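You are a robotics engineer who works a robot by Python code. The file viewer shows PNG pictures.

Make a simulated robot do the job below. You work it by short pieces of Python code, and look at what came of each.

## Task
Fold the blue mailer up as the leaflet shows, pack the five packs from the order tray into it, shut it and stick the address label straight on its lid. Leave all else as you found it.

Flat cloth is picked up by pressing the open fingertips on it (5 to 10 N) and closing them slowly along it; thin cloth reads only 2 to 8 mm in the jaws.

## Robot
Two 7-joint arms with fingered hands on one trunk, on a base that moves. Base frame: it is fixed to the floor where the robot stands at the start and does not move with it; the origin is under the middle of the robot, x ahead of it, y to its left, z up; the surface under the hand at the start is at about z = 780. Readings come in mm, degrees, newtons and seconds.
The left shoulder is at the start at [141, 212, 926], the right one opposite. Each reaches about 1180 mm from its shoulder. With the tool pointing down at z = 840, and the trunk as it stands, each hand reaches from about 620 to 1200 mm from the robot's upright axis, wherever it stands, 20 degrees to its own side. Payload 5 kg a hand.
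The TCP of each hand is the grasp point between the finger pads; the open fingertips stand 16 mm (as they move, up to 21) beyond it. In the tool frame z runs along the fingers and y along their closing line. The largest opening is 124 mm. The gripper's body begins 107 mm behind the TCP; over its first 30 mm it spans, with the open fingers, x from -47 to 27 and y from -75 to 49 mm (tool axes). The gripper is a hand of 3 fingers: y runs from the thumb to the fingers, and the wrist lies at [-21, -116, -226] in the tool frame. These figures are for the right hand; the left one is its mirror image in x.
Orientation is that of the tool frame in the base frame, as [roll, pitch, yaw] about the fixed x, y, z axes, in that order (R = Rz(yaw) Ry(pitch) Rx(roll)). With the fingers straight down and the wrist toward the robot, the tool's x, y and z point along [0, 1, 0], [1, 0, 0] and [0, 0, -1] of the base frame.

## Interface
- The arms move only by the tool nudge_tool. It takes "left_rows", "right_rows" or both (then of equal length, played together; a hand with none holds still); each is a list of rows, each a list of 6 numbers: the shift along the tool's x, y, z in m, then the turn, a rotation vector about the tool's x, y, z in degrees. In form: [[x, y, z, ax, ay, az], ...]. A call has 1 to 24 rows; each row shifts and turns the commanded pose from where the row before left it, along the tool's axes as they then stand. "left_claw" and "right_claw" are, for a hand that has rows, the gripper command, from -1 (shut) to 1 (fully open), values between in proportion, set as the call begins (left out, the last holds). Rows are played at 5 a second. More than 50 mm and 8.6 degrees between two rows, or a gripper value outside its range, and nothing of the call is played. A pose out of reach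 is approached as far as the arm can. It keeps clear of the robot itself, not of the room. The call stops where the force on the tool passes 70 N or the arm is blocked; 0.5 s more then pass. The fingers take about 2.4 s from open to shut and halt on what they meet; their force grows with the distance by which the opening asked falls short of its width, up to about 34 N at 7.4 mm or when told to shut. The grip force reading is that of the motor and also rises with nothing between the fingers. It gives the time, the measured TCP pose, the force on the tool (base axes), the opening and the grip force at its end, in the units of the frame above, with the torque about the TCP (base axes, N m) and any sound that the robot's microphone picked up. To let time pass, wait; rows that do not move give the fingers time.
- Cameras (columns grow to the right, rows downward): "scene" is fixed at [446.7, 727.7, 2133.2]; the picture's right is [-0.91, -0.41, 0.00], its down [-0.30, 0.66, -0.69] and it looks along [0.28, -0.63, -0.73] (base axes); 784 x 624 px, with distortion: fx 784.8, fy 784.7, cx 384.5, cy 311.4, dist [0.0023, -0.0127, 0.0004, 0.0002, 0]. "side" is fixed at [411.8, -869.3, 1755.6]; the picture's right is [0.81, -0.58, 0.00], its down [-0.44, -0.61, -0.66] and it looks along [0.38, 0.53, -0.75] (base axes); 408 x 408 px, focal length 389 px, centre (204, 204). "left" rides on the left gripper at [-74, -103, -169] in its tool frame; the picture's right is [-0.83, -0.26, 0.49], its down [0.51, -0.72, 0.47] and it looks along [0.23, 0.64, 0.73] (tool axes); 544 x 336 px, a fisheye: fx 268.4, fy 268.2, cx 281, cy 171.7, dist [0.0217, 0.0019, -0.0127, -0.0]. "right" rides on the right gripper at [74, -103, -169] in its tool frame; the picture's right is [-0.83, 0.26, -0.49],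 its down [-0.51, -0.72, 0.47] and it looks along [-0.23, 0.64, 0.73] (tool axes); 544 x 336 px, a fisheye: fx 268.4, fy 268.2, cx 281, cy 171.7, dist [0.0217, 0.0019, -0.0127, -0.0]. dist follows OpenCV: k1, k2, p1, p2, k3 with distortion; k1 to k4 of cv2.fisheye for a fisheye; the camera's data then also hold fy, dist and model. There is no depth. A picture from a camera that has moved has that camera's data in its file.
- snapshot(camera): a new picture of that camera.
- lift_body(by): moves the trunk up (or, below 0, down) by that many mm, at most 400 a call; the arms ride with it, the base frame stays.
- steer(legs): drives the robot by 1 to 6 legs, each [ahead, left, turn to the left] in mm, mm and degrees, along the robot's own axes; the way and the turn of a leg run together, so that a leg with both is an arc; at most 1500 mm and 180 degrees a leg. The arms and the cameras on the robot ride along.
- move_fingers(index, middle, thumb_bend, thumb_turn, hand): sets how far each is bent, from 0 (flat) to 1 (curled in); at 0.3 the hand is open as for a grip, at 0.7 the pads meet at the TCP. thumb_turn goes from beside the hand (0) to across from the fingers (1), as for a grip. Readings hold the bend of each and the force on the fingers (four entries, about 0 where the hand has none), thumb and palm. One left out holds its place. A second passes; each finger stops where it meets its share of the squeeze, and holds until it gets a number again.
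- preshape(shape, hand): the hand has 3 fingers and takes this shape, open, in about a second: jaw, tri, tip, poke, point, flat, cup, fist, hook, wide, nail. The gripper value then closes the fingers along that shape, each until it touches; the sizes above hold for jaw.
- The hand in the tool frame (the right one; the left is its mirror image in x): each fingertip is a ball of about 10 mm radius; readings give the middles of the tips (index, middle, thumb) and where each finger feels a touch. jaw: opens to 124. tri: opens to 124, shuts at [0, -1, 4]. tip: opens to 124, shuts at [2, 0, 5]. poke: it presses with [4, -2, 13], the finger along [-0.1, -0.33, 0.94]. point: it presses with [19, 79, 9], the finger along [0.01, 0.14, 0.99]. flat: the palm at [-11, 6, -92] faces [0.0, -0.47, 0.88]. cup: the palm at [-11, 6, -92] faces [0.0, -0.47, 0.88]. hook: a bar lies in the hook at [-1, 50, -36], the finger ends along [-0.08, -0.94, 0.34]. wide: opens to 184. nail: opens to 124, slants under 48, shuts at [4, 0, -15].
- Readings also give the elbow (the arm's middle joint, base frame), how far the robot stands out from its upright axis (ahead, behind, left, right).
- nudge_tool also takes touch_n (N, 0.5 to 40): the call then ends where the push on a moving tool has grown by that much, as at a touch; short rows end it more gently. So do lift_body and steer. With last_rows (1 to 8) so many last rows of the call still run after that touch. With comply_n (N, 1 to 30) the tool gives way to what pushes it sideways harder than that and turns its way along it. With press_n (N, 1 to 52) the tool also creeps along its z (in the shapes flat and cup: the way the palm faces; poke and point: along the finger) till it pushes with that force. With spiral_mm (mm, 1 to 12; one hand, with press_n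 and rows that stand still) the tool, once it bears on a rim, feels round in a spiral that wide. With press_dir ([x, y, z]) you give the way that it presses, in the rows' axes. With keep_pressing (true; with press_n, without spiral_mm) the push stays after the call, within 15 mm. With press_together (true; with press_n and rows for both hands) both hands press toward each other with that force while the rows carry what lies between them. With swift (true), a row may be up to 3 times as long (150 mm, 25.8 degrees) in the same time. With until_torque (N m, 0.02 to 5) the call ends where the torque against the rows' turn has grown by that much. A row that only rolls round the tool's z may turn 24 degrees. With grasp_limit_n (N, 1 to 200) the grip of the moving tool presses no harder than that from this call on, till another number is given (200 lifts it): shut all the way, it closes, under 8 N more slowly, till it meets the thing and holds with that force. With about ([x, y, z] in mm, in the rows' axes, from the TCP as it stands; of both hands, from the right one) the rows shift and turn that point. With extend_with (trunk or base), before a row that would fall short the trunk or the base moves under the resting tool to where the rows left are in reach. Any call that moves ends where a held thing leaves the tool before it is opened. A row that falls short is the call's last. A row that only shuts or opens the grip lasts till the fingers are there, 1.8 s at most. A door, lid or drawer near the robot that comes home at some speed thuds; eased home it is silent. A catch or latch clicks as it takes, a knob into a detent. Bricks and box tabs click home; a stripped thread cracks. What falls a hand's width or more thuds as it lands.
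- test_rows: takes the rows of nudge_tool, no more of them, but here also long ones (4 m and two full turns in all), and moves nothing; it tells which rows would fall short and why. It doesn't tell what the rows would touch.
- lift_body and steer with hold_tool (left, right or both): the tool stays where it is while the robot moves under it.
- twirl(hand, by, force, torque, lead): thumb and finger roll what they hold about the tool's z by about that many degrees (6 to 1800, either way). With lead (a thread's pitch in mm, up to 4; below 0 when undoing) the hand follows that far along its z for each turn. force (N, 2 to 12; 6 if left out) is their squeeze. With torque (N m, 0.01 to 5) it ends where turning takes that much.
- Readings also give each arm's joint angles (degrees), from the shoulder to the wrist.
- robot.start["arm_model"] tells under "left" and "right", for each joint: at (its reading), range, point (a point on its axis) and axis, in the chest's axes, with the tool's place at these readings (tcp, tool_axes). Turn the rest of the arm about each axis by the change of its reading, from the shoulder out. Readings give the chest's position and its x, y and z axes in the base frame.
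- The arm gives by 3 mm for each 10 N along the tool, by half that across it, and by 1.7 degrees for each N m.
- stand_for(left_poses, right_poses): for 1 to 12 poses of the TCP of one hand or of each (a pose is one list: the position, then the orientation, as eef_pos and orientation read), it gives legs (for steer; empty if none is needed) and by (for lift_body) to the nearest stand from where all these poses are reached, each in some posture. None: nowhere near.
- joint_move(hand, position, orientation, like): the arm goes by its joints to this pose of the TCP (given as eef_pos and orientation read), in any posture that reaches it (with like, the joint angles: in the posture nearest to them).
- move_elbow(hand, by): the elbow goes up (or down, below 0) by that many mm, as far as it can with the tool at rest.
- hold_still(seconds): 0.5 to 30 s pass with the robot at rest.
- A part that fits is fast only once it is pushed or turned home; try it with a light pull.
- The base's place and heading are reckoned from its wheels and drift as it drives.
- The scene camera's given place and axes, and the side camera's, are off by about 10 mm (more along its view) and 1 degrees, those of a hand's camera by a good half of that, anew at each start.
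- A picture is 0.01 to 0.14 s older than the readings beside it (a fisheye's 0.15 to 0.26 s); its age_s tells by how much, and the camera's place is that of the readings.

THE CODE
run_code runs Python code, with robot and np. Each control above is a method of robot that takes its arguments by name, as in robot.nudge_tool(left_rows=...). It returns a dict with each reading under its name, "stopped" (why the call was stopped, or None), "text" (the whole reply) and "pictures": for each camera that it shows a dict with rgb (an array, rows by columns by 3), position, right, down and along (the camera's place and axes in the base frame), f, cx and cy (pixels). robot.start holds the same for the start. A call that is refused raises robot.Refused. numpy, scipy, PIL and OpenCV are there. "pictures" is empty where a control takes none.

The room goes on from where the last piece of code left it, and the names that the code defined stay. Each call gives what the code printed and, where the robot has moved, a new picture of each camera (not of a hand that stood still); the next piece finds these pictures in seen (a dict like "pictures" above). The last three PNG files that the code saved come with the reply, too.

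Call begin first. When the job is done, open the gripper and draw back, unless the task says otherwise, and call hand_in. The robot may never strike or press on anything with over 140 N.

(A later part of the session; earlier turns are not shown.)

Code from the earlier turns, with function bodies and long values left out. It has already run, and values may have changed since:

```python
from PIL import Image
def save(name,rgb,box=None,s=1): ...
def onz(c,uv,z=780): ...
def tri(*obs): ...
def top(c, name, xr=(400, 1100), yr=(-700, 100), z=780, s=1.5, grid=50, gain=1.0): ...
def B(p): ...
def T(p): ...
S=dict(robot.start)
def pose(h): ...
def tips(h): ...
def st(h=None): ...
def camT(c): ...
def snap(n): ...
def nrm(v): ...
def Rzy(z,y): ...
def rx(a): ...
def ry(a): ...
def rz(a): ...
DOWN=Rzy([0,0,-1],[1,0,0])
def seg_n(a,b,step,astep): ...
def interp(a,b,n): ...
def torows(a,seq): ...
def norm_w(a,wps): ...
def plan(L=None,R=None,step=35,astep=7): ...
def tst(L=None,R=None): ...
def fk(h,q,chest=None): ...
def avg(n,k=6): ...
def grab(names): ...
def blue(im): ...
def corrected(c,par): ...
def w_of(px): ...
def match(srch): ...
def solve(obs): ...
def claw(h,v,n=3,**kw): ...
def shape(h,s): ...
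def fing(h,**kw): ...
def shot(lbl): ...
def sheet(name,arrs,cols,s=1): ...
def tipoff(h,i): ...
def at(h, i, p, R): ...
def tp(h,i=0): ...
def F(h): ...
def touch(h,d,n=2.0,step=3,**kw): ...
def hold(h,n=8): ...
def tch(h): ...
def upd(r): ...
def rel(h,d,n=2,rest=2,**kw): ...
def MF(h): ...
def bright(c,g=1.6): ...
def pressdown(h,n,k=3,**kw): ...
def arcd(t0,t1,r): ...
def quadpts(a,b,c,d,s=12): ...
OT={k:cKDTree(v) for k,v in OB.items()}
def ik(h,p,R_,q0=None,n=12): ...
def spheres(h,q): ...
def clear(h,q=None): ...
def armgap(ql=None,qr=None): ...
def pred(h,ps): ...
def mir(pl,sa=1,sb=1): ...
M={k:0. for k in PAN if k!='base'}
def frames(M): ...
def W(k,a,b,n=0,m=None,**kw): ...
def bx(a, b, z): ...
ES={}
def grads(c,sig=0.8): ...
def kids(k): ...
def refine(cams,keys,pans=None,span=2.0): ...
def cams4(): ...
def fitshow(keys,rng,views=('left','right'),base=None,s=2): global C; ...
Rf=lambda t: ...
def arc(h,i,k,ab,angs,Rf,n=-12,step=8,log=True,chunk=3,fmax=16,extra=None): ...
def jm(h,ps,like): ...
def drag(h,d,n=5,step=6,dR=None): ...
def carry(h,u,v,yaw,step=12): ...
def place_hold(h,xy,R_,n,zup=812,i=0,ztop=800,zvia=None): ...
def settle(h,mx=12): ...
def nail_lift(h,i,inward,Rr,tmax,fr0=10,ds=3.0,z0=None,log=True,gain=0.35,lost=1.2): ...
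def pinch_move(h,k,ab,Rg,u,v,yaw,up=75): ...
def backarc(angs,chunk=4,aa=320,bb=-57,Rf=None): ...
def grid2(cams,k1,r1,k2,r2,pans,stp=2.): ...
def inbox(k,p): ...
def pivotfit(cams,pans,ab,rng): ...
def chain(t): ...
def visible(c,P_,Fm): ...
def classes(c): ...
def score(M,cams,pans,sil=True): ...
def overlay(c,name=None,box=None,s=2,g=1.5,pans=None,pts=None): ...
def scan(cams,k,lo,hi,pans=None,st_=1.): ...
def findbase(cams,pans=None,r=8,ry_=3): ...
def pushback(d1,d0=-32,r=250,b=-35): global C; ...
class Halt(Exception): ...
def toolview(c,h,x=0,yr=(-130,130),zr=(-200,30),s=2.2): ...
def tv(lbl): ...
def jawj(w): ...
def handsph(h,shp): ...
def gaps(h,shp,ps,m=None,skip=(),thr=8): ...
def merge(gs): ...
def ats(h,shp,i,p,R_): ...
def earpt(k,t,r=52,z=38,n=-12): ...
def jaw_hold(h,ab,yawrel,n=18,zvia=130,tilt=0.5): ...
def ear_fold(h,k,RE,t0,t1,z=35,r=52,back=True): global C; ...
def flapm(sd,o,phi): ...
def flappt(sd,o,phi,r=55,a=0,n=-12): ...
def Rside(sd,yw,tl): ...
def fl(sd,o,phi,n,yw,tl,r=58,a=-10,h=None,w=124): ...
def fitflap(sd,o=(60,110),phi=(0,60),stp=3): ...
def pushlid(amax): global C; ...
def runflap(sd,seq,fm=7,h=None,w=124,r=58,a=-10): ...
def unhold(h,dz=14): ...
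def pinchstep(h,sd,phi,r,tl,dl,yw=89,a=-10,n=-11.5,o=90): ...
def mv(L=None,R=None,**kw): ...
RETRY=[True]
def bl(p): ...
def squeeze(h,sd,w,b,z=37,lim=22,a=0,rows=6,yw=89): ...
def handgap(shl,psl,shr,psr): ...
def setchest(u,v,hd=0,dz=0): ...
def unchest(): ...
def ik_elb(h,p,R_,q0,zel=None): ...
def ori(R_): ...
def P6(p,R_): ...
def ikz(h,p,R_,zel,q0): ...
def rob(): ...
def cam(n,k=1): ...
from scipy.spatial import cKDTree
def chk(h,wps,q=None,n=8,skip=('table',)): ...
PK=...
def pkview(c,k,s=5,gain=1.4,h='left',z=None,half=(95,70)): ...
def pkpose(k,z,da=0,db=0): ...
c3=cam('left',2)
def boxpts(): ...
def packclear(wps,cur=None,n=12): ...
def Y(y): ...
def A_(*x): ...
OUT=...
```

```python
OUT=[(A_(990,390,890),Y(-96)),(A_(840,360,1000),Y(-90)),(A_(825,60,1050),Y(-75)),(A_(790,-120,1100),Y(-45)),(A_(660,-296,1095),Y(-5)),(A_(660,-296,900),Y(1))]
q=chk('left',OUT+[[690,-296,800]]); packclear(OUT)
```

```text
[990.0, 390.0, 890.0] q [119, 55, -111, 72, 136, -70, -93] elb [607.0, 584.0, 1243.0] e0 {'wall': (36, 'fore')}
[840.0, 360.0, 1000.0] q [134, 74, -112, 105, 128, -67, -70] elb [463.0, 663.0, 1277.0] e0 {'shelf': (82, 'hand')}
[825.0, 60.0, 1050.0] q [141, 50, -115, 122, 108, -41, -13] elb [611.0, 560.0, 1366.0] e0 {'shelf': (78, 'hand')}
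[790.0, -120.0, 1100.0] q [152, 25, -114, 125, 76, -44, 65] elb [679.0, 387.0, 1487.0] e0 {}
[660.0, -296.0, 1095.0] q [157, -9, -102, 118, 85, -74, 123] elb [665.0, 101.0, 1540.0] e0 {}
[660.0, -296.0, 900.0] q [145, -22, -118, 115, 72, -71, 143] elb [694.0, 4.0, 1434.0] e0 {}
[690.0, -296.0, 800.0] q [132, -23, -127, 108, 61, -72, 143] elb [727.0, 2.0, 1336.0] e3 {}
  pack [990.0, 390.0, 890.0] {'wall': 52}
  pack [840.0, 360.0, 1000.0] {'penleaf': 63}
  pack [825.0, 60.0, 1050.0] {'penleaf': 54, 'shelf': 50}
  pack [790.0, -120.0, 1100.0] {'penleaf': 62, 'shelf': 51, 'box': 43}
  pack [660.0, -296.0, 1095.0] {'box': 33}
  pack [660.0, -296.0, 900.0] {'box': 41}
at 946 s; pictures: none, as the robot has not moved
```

```python
RETRY[0]=False
def legs(h,wps,step=25,astep=5,minc=35,holding=True):
    for w in wps:
        mv(**{('L' if h=='left' else 'R'):[w]},step=step,astep=astep,quiet=True)
        cl={k:x for k,x in clear(h).items() if k!='table'}
        print(pose(h)[0].round().tolist(),'w',S[h+'_width'],'elb',T(S[h+'_elbow']).round().tolist(),np.round(S[h+'_joint angles']).astype(int).tolist(),cl)
        if 'penleaf' in cl and cl['penleaf'][0]<minc: raise Halt('leaflet near')
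        if holding and S[h+'_width']<20: raise Halt('lost')
legs('left',OUT)
C=cams4(); print(refine(C[2:],['u','v','yaw']))
overlay(C[2],'a.png'); overlay(C[3],'b.png');
```

```text
[991.0, 388.0, 890.0] w 33.7 elb [609.0, 586.0, 1247.0] [120, 54, -112, 72, 137, -70, -93] {'wall': (73, 'fore')}
[840.0, 362.0, 998.0] w 34.2 elb [463.0, 665.0, 1278.0] [132, 74, -111, 105, 128, -67, -70] {}
[825.0, 59.0, 1049.0] w 33.1 elb [612.0, 558.0, 1373.0] [143, 49, -116, 122, 109, -40, -13] {}
[790.0, -120.0, 1100.0] w 33.1 elb [683.0, 392.0, 1475.0] [150, 26, -112, 126, 75, -46, 66] {}
[660.0, -297.0, 1096.0] w 32.2 elb [734.0, 120.0, 1444.0] [142, -7, -94, 118, 77, -90, 120] {}
[660.0, -293.0, 900.0] w 32.5 elb [764.0, 106.0, 1149.0] [106, -9, -99, 115, 46, -109, 120] {'penleaf': (56, 'fore')}
{'u': 675.4, 'v': -293.0, 'yaw': 1.1}
at 960 s; pictures: scene, left, side, a.png, b.png
```

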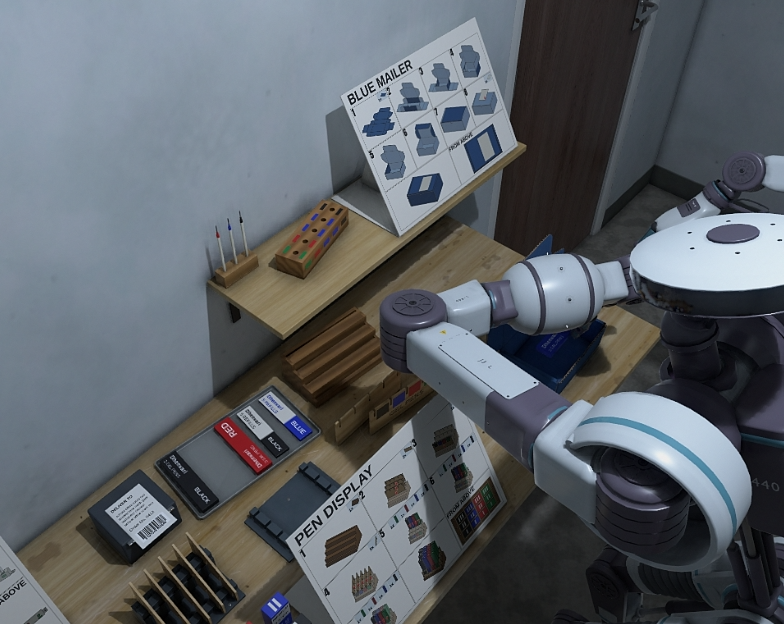

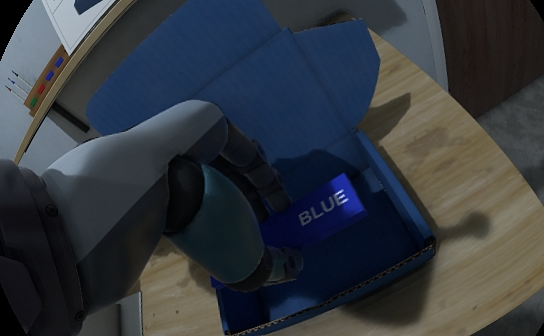

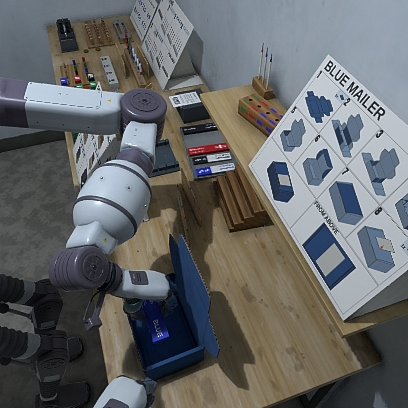

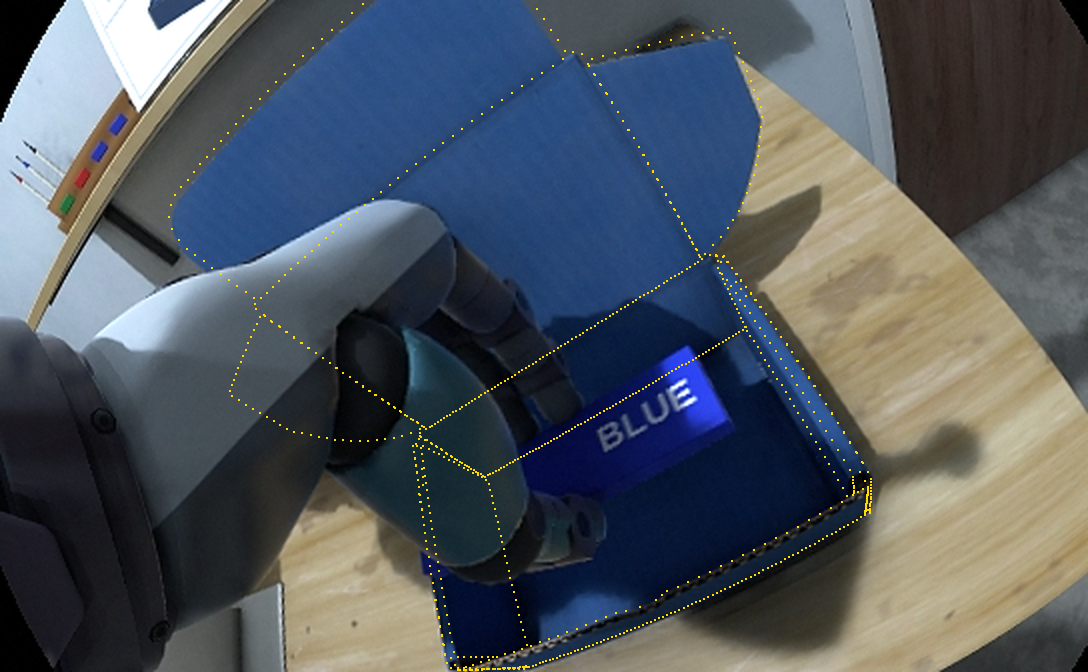

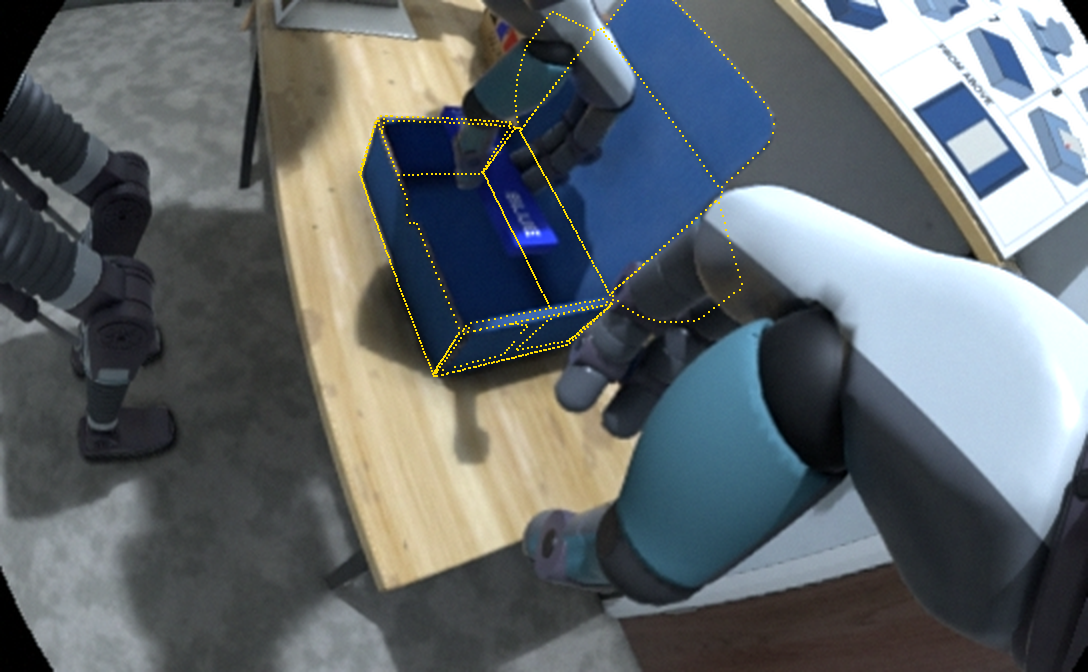

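```python
r=upd(robot.move_elbow(hand='left',by=140)); st('left'); print(clear('left'))
print(refine(C[2:],['Bk','lid','tuck']))
RB=Y(M['yaw'])
for a in(5,10,15,20,25): print(a,merge([gaps('left',44,(bx(a,0,z),RB)) for z in(19,45,70,110)]))
```

```text
left p [ 659.9 -293.   900.8] y [1.0, 0.02, 0.0] z [0.0, 0.0, -1.0] F [ 0.6 -0.7 -0.7] w 32.4 g 10.2 elb [ 766.   76. 1278.] q [123.0, -13.0, -108.0, 115.0, 59.0, -94.0, 132.0]
{}
{'Bk': 80.3, 'lid': 5.2, 'tuck': 9.3}
5 {('i3', 'base'): 1, ('m3', 'base'): 1, ('t2', 'base'): 1, ('m1', 'Bk'): 4, ('m2', 'Bk'): 4, ('i3', 'table'): 4, ('m3', 'table'): 4, ('t2', 'table'): 4, ('m1', 'lid'): 8, ('m2', 'lid'): 8}
10 {('i3', 'base'): 1, ('m3', 'base'): 1, ('t2', 'base'): 1, ('m1', 'Bk'): 0, ('m2', 'Bk'): 0, ('m3', 'Bk'): 7, ('m1', 'lid'): 3, ('m2', 'lid'): 3, ('i3', 'table'): 4, ('m3', 'table'): 4, ('t2', 'table'): 4}
15 {('i3', 'base'): 1, ('m3', 'base'): 1, ('t2', 'base'): 1, ('i1', 'Bk'): 4, ('i2', 'Bk'): 4, ('i3', 'Bk'): 7, ('m1', 'Bk'): -5, ('m2', 'Bk'): -5, ('m3', 'Bk'): 2, ('m1', 'lid'): -2, ('m2', 'lid'): -2, ('i3', 'table'): 4, ('m3', 'table'): 4, ('t2', 'table'): 4, ('i1', 'lid'): 7, ('i2', 'lid'): 7}
20 {('i3', 'base'): 1, ('m3', 'base'): 1, ('t2', 'base'): 1, ('i1', 'Bk'): -1, ('i2', 'Bk'): -1, ('i3', 'Bk'): 2, ('m1', 'Bk'): -10, ('m2', 'Bk'): -10, ('m3', 'Bk'): -3, ('i1', 'lid'): 2, ('i2', 'lid'): 2, ('m1', 'lid'): -7, ('m2', 'lid'): -7, ('i3', 'table'): 4, ('m3', 'table'): 4, ('t2', 'table'): 4, ('m3', 'lid'): 5}
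25 {('i3', 'base'): 1, ('m3', 'base'): 1, ('t2', 'base'): 1, ('i1', 'Bk'): -6, ('i2', 'Bk'): -6, ('i3', 'Bk'): -3, ('m1', 'Bk'): -10, ('m2', 'Bk'): -12, ('m3', 'Bk'): -8, ('i1', 'lid'): -3, ('i2', 'lid'): -3, ('m1', 'lid'): -12, ('m2', 'lid'): -12, ('i3', 'table'): 4, ('m3', 'table'): 4, ('t2', 'table'): 4, ('m3', 'lid'): 0, ('i3', 'lid'): 5}
at 962 s; pictures: scene, side
```

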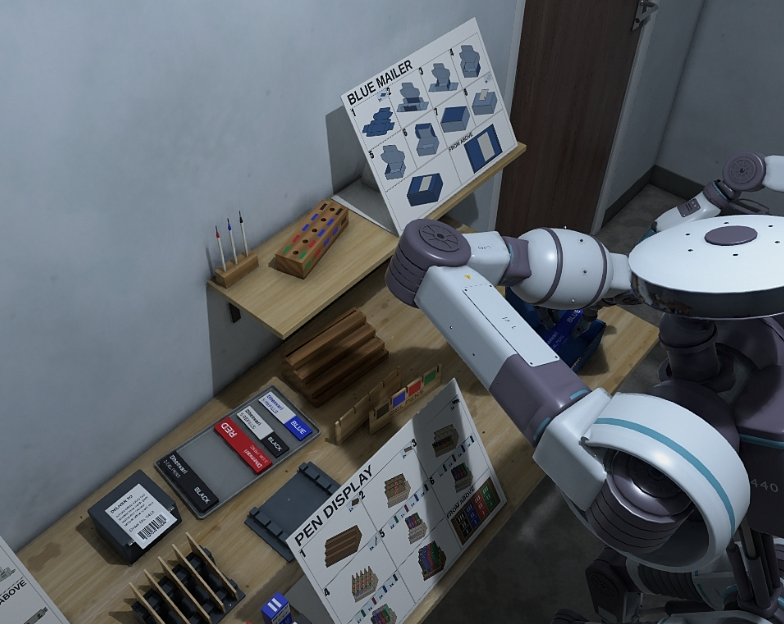

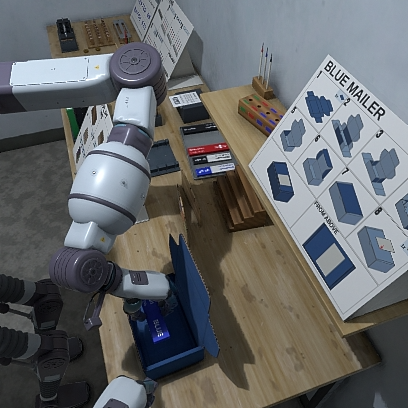

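```python
M.update(Bk=84.5,lid=0.7,tuck=4)
def RBt(t): return rz(M['yaw'])@ry(-t)@DOWN
for t,a in[(12,18),(18,24),(18,28),(22,30)]:
    print(t,a,{k:v for k,v in merge([gaps('left',44,(bx(a,-3,z),RBt(t))) for z in(28,45)]).items() if k[1]!='table'})
chk('left',[(bx(0,0,85),RBt(9)),(bx(24,0,28),RBt(18))]);
tst(L=[(bx(0,0,85),RBt(9)),(bx(24,0,28),RBt(18))])
```

```text
12 18 {('t2', 'base'): 3, ('i2', 'Bk'): 6, ('i3', 'Bk'): 6, ('m1', 'Bk'): 1, ('m2', 'Bk'): 0, ('m3', 'Bk'): 2, ('i1', 'lid'): 8, ('i2', 'lid'): 8, ('m1', 'lid'): -1, ('m2', 'lid'): -1, ('m3', 'lid'): 6}
18 24 {('t2', 'base'): 0, ('i2', 'Bk'): 3, ('i3', 'Bk'): 3, ('m1', 'Bk'): 4, ('m2', 'Bk'): -1, ('m3', 'Bk'): -1, ('i1', 'lid'): 8, ('i2', 'lid'): 6, ('m1', 'lid'): -1, ('m2', 'lid'): -1, ('i3', 'lid'): 6, ('m3', 'lid'): 1}
18 28 {('t2', 'base'): 0, ('i1', 'Bk'): 6, ('i2', 'Bk'): -1, ('i3', 'Bk'): -1, ('m1', 'Bk'): 2, ('m2', 'Bk'): -5, ('m3', 'Bk'): -5, ('i1', 'lid'): 4, ('i2', 'lid'): 2, ('m1', 'lid'): -5, ('m2', 'lid'): -5, ('i3', 'lid'): 2, ('m3', 'lid'): -2}
22 30 {('t2', 'base'): -2, ('i2', 'Bk'): -2, ('i3', 'Bk'): -2, ('m1', 'Bk'): 5, ('m2', 'Bk'): -5, ('m3', 'Bk'): -5, ('i1', 'lid'): 5, ('i2', 'lid'): 1, ('m1', 'lid'): -3, ('m2', 'lid'): -4, ('i3', 'lid'): 1, ('m3', 'lid'): -3}
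[675.0, -293.0, 865.0] q [123, -17, -115, 114, 51, -97, 138] elb [755.0, 47.0, 1269.0] e0 {}
[699.0, -292.0, 808.0] q [119, -21, -125, 110, 43, -99, 143] elb [742.0, 13.0, 1239.0] e0 {}
every row is in reach
left fingertips at the last pose, as now bent (base frame): [[609.0, -495.0, 810.0], [616.0, -472.0, 810.0], [563.0, -474.0, 795.0]]
at 962 s; pictures: scene, side
```

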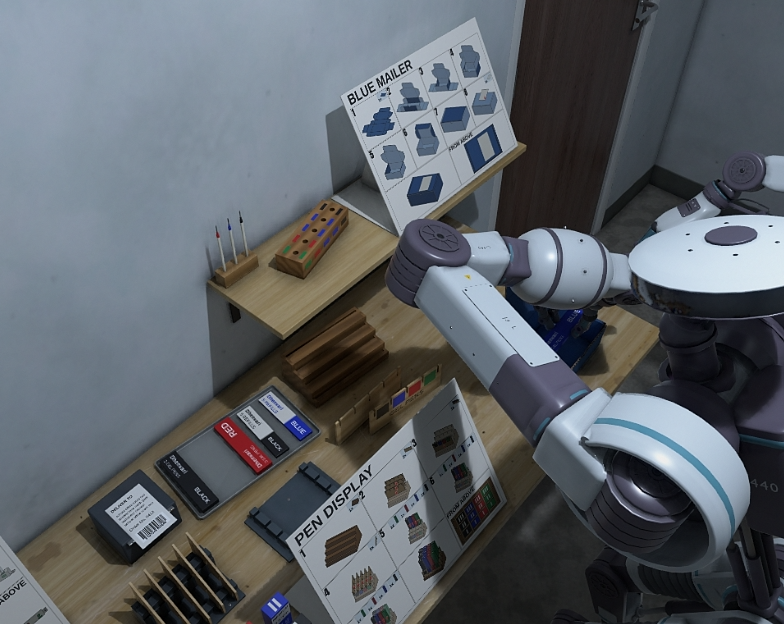

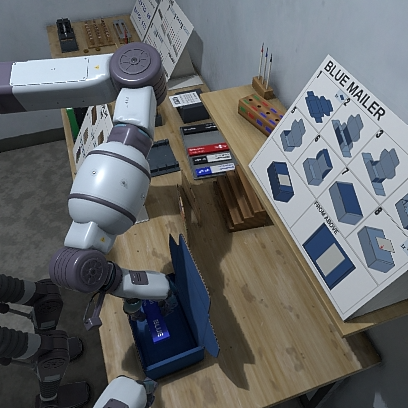

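```python
legs('left',[(bx(-2,-3,85),RBt(9)),(bx(15,-3,50),RBt(17))],step=15,minc=45)
mv(L=[(bx(21,-3,36),RBt(17))],step=8,quiet=True)
r=touch('left',[0,0,-12],2); print(bl(pose('left')[0]),F('left'),clear('left'),tch('left'))
claw('left',44/62-1,4,grasp_limit_n=200); print(F('left'),tch('left'))
legs('left',[(bx(12,-3,55),RBt(17)),(bx(-10,-3,110),RBt(5))],step=15,minc=30,holding=False)
```

```text
[675.0, -297.0, 865.0] w 32.8 elb [761.0, 75.0, 1201.0] [113, -13, -110, 114, 44, -104, 131] {}
[690.0, -295.0, 830.0] w 33.5 elb [749.0, 82.0, 1122.0] [103, -12, -112, 111, 28, -112, 126] {'penleaf': (23, 'fore')}
Traceback (most recent call last):
  File "code117", line 1, in <module>
    legs('left',[(bx(-2,-3,85),RBt(9)),(bx(15,-3,50),RBt(17))],step=15,minc=45)
    ~~~~^^^^^^^^^^^^^^^^^^^^^^^^^^^^^^^^^^^^^^^^^^^^^^^^^^^^^^^^^^^^^^^^^^^^^^^
  File "code114", line 7, in legs
    if 'penleaf' in cl and cl['penleaf'][0]<minc: raise Halt('leaflet near')
                                                  ^^^^^^^^^^^^^^^^^^^^^^^^^^
Halt: leaflet near
at 964 s; pictures: scene, left, side
```

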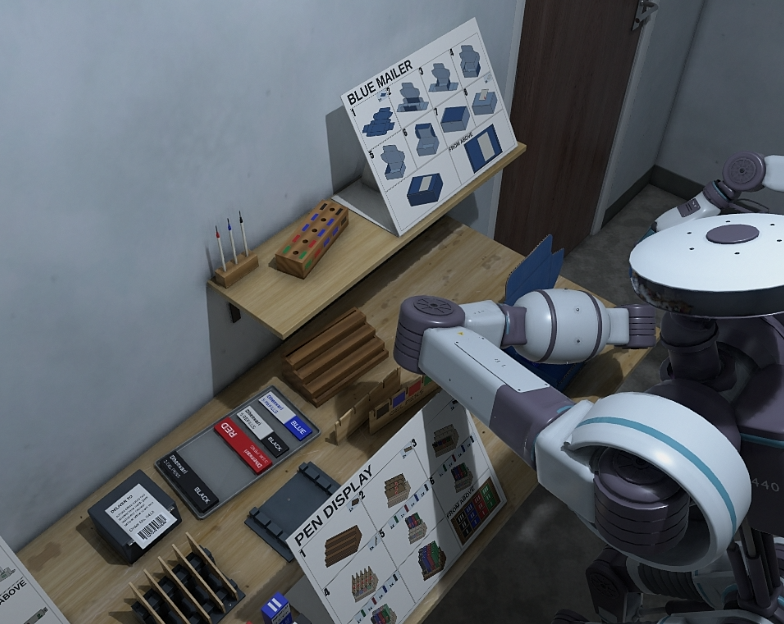

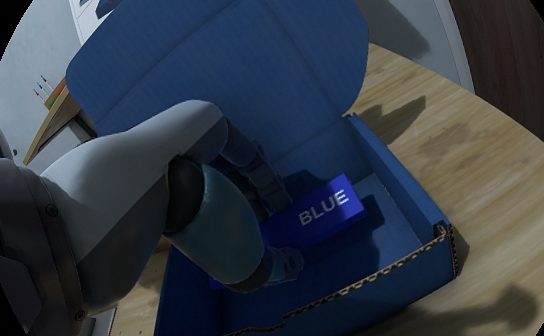

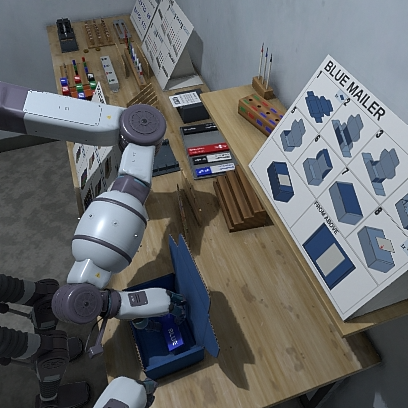

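```python
def elb(h='left'): return T(S[h+'_elbow'])
def upelb(z,h='left'):
    d=z-elb(h)[2]
    if d>25:
        r=upd(robot.move_elbow(hand=h,by=float(min(d,250))))
    return elb(h).round().tolist()
print(upelb(1290)); st('left')
mv(L=[(bx(21,-3,35),RBt(17))],step=9,quiet=True); print(elb().round(),clear('left'),F('left'))
print(upelb(1290))
r=touch('left',[0,0,-10],2,step=4); print(bl(pose('left')[0]),F('left'),elb().round(),clear('left'),tch('left'))
```

```text
[735.0, 3.0, 1278.0]
left p [ 690.3 -296.1  828.8] y [0.96, 0.02, 0.29] z [0.29, 0.01, -0.96] F [-0.5 -0.9  0.7] w 33.5 g 9.6 elb [ 735.    3. 1278.] q [123.0, -23.0, -124.0, 111.0, 47.0, -97.0, 145.0]
[ 739.   11. 1252.] {} [0.1 0.4 0.2]
[738.0, 2.0, 1265.0]
  >> ["stopped in row 3 (left hand): the force on the tool changed by as much as was asked; the commanded pose now lies on the row's line, as far along as the tool got"]
[19.  -2.6 29. ] [-0.6 -0.1  0.5] [ 744.   17. 1234.] {} [[712.3, -304.0, 809.5], [712.3, -278.9, 809.8], [676.0, -295.8, 798.4]]
at 969 s; pictures: scene, left, side
```

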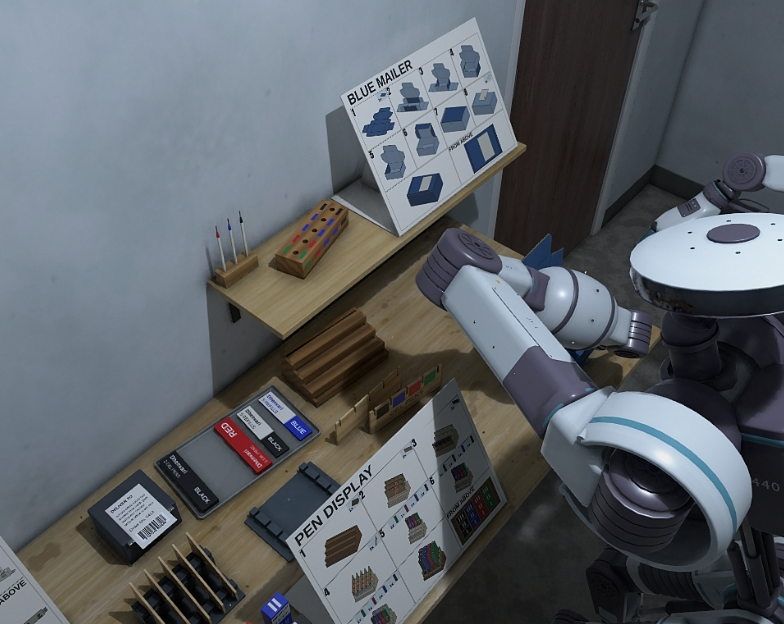

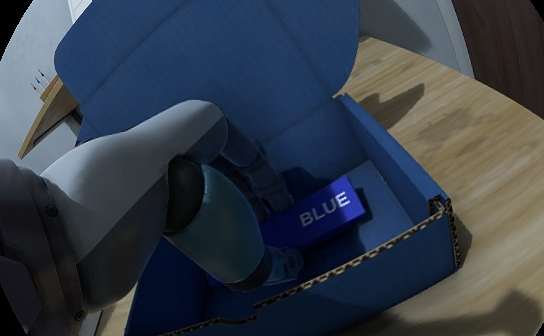

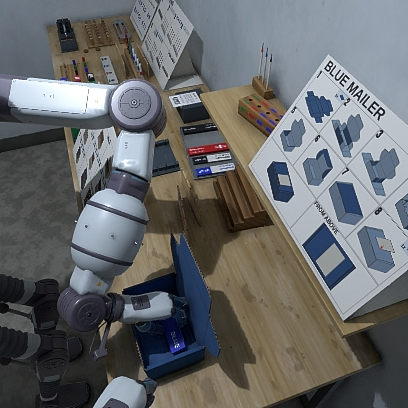

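```python
claw('left',44/62-1,3,grasp_limit_n=200); print(F('left'),tch('left'),elb().round())
upelb(1290)
legs('left',[(bx(10,-3,60),RBt(15)),(bx(-12,-3,125),RBt(3))],step=25,astep=7,minc=30,holding=False)
C=cams4(); print(refine(C[2:],['u','v','yaw']))
save('a.png',bright(C[2],2),None,2)
```

```text
[ 1.  -0.   0.4] None [ 744.   17. 1234.]
[686.0, -297.0, 837.0] w 43.2 elb [750.0, 26.0, 1239.0] [118, -19, -119, 112, 44, -101, 139] {}
[663.0, -294.0, 906.0] w 43.3 elb [767.0, 94.0, 1189.0] [111, -10, -102, 116, 48, -107, 125] {}
{'u': 679.6, 'v': -293.5, 'yaw': 0.2}
at 974 s; pictures: scene, left, side, a.png
```

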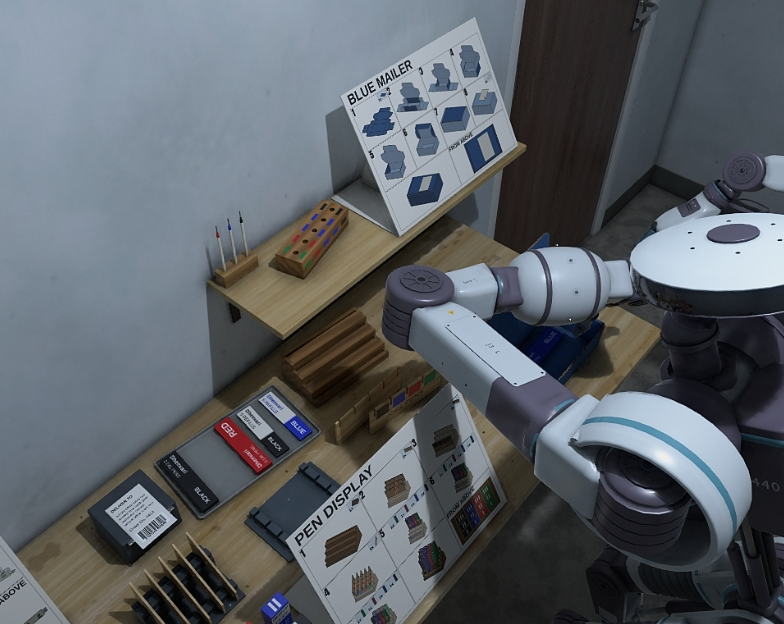

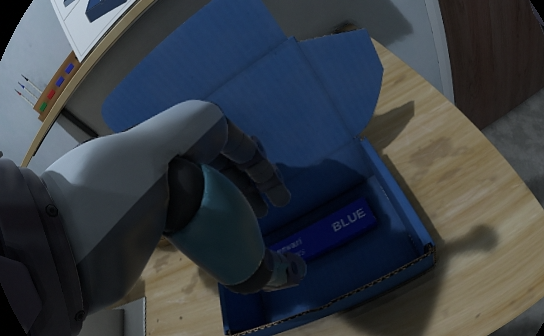

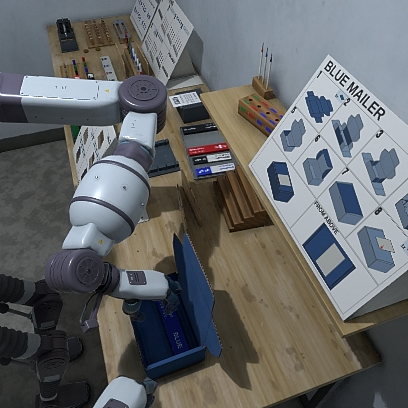

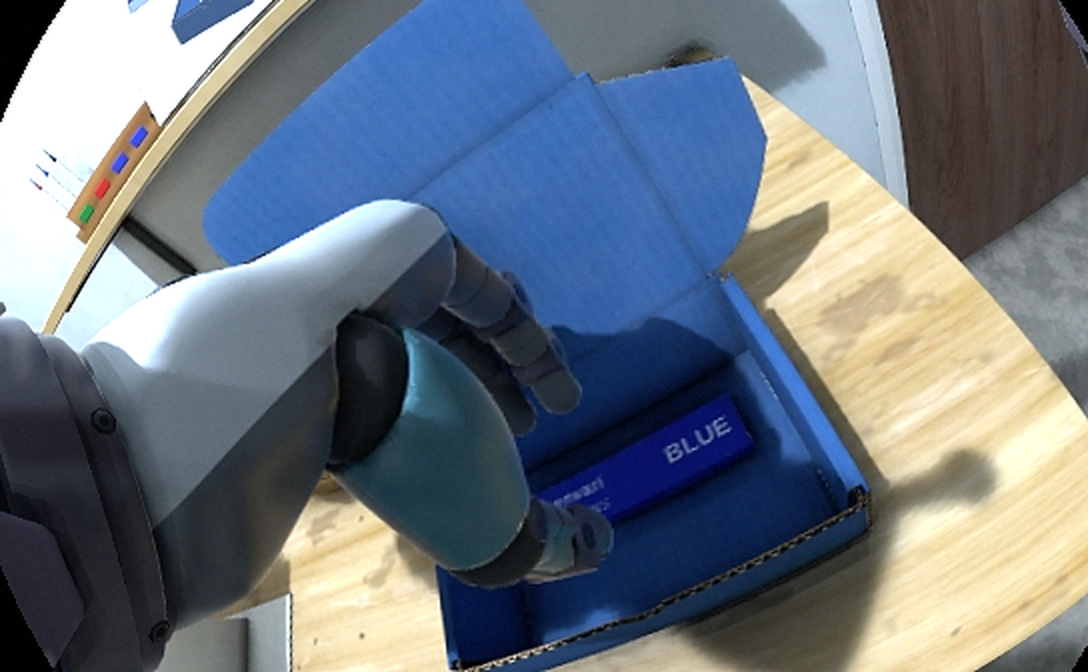

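```python
def boxview(c,z,s=4,gain=2.0):
    PK['box']=dict(u=M['u'],v=M['v'],yaw=M['yaw'],L=136,W=201,z=780+z); return pkview(c,'box',s,gain,h=None,half=(80,112))
Image.fromarray(boxview(C[2],15.5)).save('b.png')
def back():
    legs('left',[OUT[4]],step=35,astep=7,holding=False); upelb(1450)
    legs('left',[OUT[3],OUT[2]],step=35,astep=7,holding=False); upelb(1370)
    legs('left',[OUT[1]],step=35,astep=7,holding=False); upelb(1310)
    legs('left',[OUT[0]],step=35,astep=7,holding=False); upelb(1260)
back()
def hover(k,w,da=-3,db=0,z=822):
    mv(L=[pkpose(k,z+14,da,db),pkpose(k,z,da,db)],left_claw=w/62-1,grasp_limit_n=200,step=25,quiet=True); claw('left',w/62-1,3)
    print(elb().round(),clear('left'),S['left_width']); c=cam('left',3); sheet('a.png',[pkview(c,k)],1); return c
c3=hover('rp',39.5,db=0)
```

```text
[661.0, -296.0, 1095.0] w 43.4 elb [756.0, 123.0, 1386.0] [134, -7, -90, 118, 72, -98, 118] {}
[793.0, -121.0, 1101.0] w 43.4 elb [715.0, 418.0, 1374.0] [135, 29, -97, 125, 73, -60, 58] {}
[826.0, 58.0, 1050.0] w 43.2 elb [616.0, 573.0, 1295.0] [127, 53, -97, 122, 101, -51, -9] {}
[838.0, 362.0, 998.0] w 43.2 elb [462.0, 661.0, 1275.0] [130, 74, -109, 105, 127, -67, -70] {}
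[991.0, 390.0, 891.0] w 43.2 elb [613.0, 580.0, 1256.0] [122, 53, -116, 72, 140, -69, -95] {'wall': (73, 'fore')}
[ 657.  539. 1209.] {'wall': (40, 'fore')} 40.8
at 989 s; pictures: scene, left, side, b.png, a.png
```

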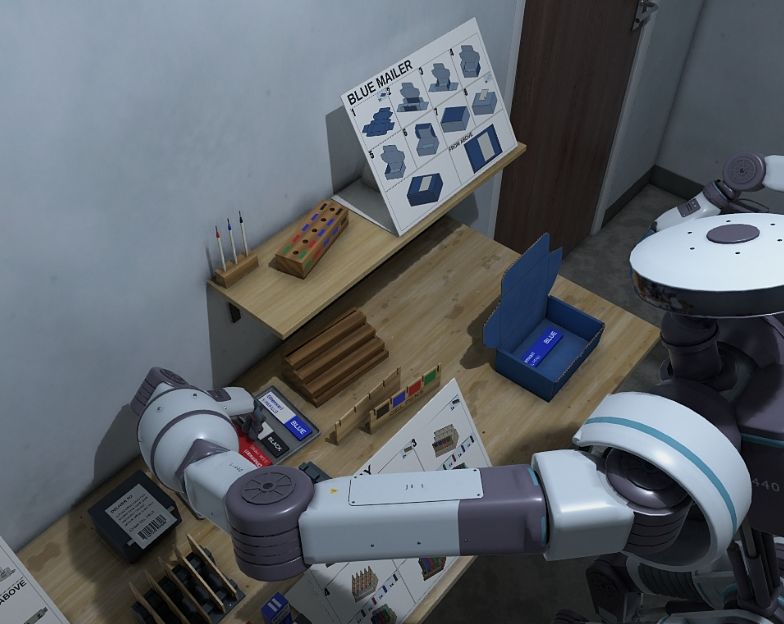

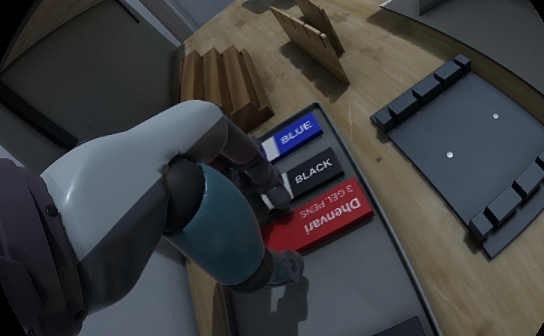

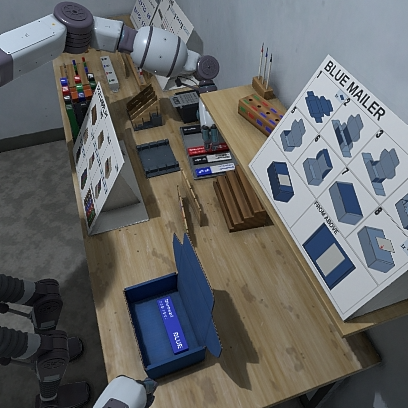

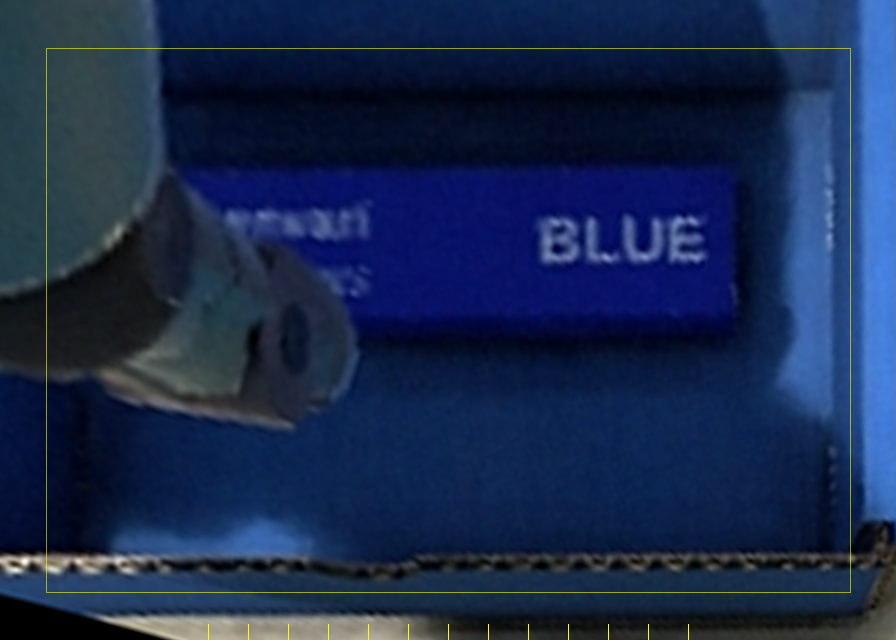

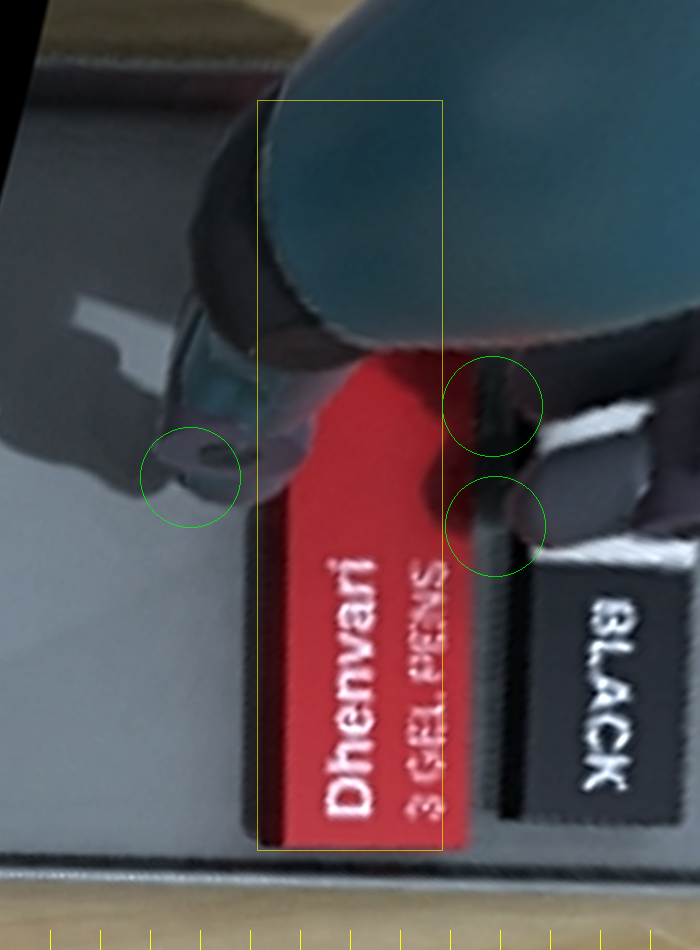

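```python
PK['rp']['v']-=5.5; PK['rp']['u']-=0.5
mv(L=[pkpose('rp',816,-3,14)],left_claw=58/62-1,step=10,quiet=True); claw('left',58/62-1,3)
r=touch('left',[0,0,-13],1.5,step=2); print(pose('left')[0].round(1),tips('left').round(1),tch('left'))
z=pose('left')[0][2]
r=mv(L=[pkpose('rp',z-1,-3,20),pkpose('rp',802.5,-3,30)],step=3,touch_n=6,quiet=True); print(pose('left')[0].round(1),F('left'),tch('left'),elb().round())
c3=cam('left',3); sheet('a.png',[pkview(c3,'rp')],1)
```

```text
>> ["stopped in row 6 (left hand): the force on the tool changed by as much as was asked; the commanded pose now lies on the row's line, as far along as the tool got"]
[1024.7  340.2  809.2] [[1011.8  303.5  803.4]
 [1035.2  299.6  803.5]
 [1029.9  379.9  806.1]] None
  >> ["stopped in row 7 (left hand): the force on the tool changed by as much as was asked; the commanded pose now lies on the row's line, as far along as the tool got"]
[1022.4  352.6  807.3] [ 0.7 -0.8  2.2] [[1010.2, 321.0, 796.9], [1033.6, 318.4, 795.3], None] [ 649.  542. 1198.]
at 995 s; pictures: scene, left, side, a.png
```

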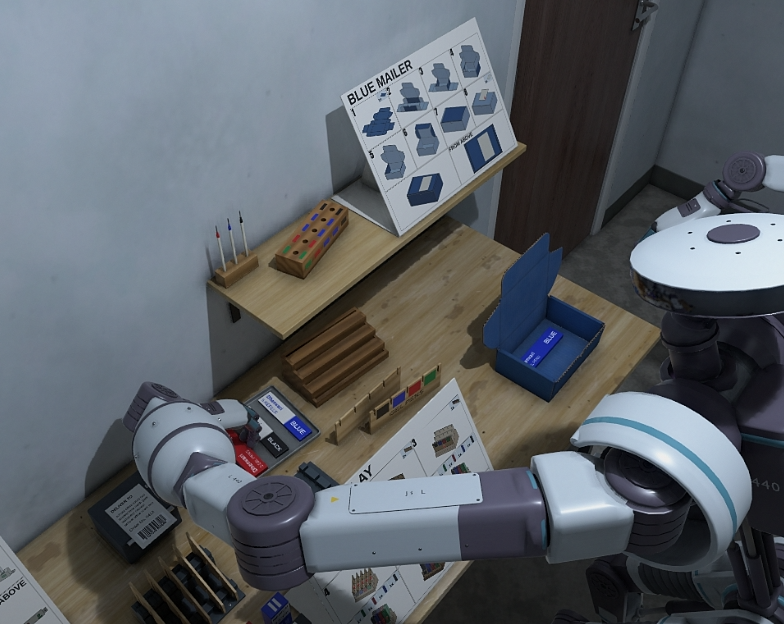

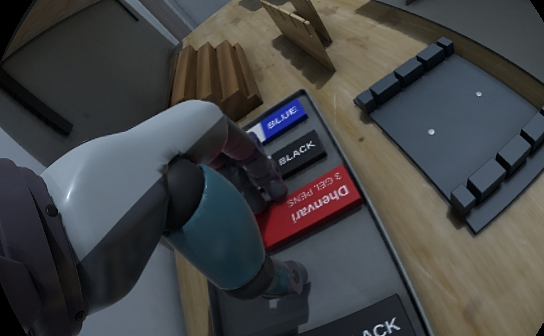

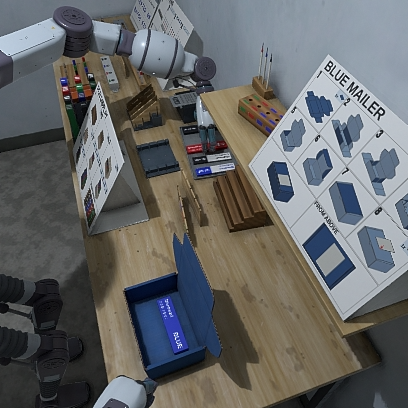

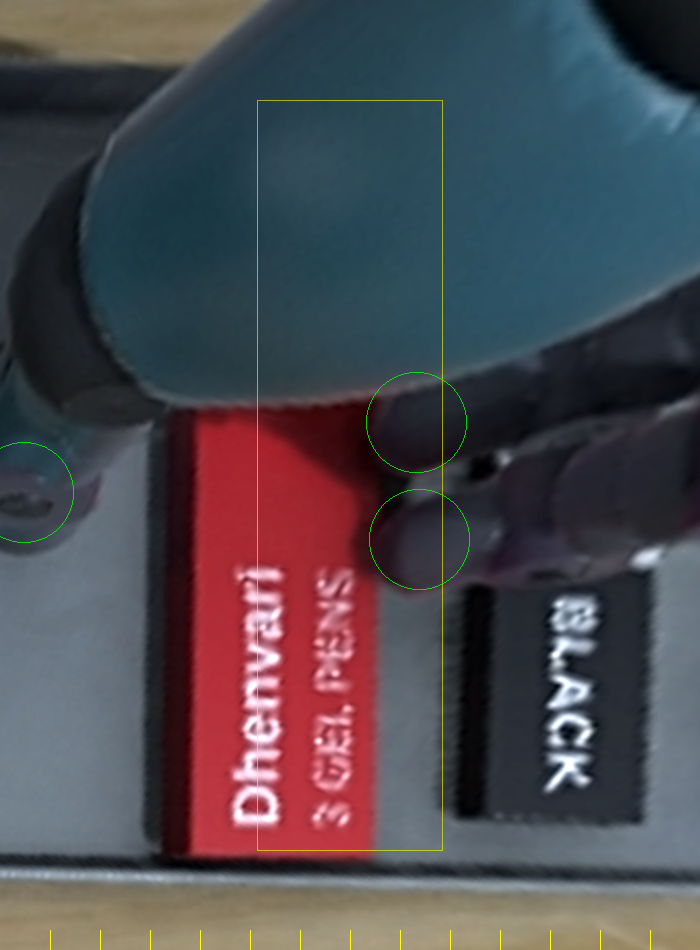

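```python
PK['rp']['v']+=13; PK['rp']['u']+=0.5; PK['rp']['yaw']-=0.5
mv(L=[pkpose('rp',808,-3,9.5)],step=4,quiet=True)
mv(L=[pkpose('rp',802.5,-3,11),pkpose('rp',802,-3,15)],step=2,quiet=True); print(F('left'),tch('left'))
def grab(lim=10,down=4):
    r=touch('left',[0,0,-down],3,step=1.3); print(pose('left')[0].round(1),F('left'),tch('left'))
    claw('left',-1,6,grasp_limit_n=lim); print('w',S['left_width'],F('left'),tch('left'),S['left_finger forces'])
    mv(L=[pose('left')[0]+[0,0,22]],step=6,quiet=True); print('w',S['left_width'],S['left_finger forces'],elb().round(),clear('left'))
grab()
```

```text
[ 0.2 -0.6  0.6] None
  >> ["stopped in row 4 (left hand): the force on the tool changed by as much as was asked; the commanded pose now lies on the row's line, as far along as the tool got"]
[1023.1  354.   800.6] [1.  1.  0.2] None
w 34.6 [ 0.6 -0.1  0.1] [[1012.3, 338.3, 796.9], [1035.6, 335.2, 796.2], [1025.9, 376.3, 795.4]] [5.5, 2.7, 0.0, 0.1, 8.5, 0.0]
w 34.2 [5.4, 2.7, 0.1, 0.0, 8.1, 0.1] [ 651.  543. 1201.] {'penleaf': (87, 'fore'), 'wall': (39, 'fore')}
at 1001 s; pictures: scene, left, side
```

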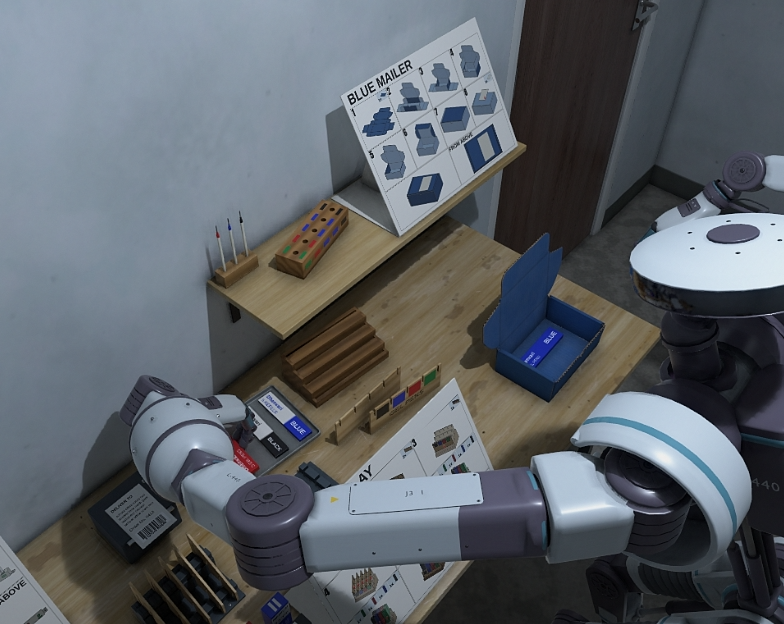

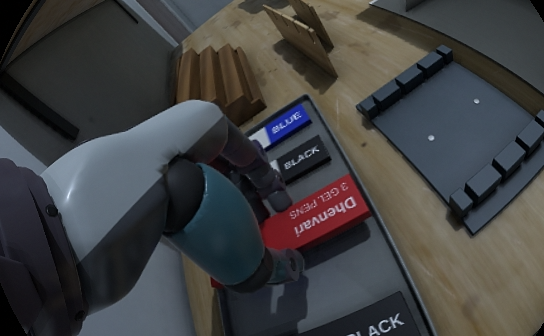

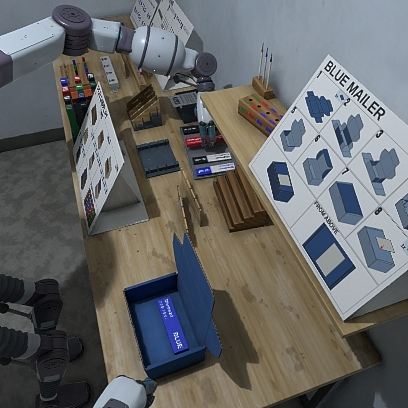

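```python
def out():
    upelb(1240); legs('left',OUT[:4]); upelb(1480); legs('left',[OUT[4]]); upelb(1530)
    legs('left',[(A_(662,-296,990),Y(-1))],step=35); upelb(1430)
    legs('left',[(bx(-15,-3,115),RBt(0))],step=35); upelb(1370)
out()
C=cams4(); print(refine(C[2:],['u','v','yaw']))
for t,a in[(0,-21),(5,-21),(-5,-21),(0,-18)]:
    print(t,a,{k:v for k,v in merge([gaps('left',43,(bx(a,-3,z),RBt(t))) for z in(31,45,60)]).items() if k[1]!='table'})
Image.fromarray(boxview(C[1],15.5,gain=1.5)).save('b.png')
```

```text
[989.0, 388.0, 892.0] w 34.1 elb [612.0, 583.0, 1258.0] [121, 54, -115, 72, 139, -69, -94] {'wall': (76, 'fore')}
[841.0, 360.0, 999.0] w 34.1 elb [465.0, 662.0, 1290.0] [136, 73, -116, 105, 129, -65, -71] {}
[827.0, 59.0, 1051.0] w 34.1 elb [612.0, 552.0, 1387.0] [142, 49, -118, 121, 110, -39, -14] {}
[789.0, -119.0, 1100.0] w 34.1 elb [680.0, 389.0, 1484.0] [151, 25, -114, 126, 76, -44, 65] {}
[659.0, -296.0, 1094.0] w 34.1 elb [727.0, 113.0, 1454.0] [143, -8, -95, 118, 77, -89, 121] {}
[660.0, -296.0, 991.0] w 33.0 elb [749.0, 84.0, 1377.0] [134, -11, -103, 117, 69, -90, 129] {}
[665.0, -297.0, 897.0] w 32.8 elb [767.0, 86.0, 1255.0] [120, -12, -107, 115, 56, -96, 129] {}
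{'u': 685.1, 'v': -291.2, 'yaw': 0.2}
0 -21 {('t0', 'F'): 2, ('t1', 'F'): -8, ('t2', 'F'): -7}
5 -21 {('t0', 'F'): -2, ('t1', 'F'): -12, ('t2', 'F'): -9}
-5 -21 {('t0', 'F'): 8, ('t1', 'F'): -5, ('t2', 'F'): -5}
0 -18 {('t0', 'F'): 3, ('t1', 'F'): -5, ('t2', 'F'): -4}
at 1021 s; pictures: scene, left, side, b.png
```

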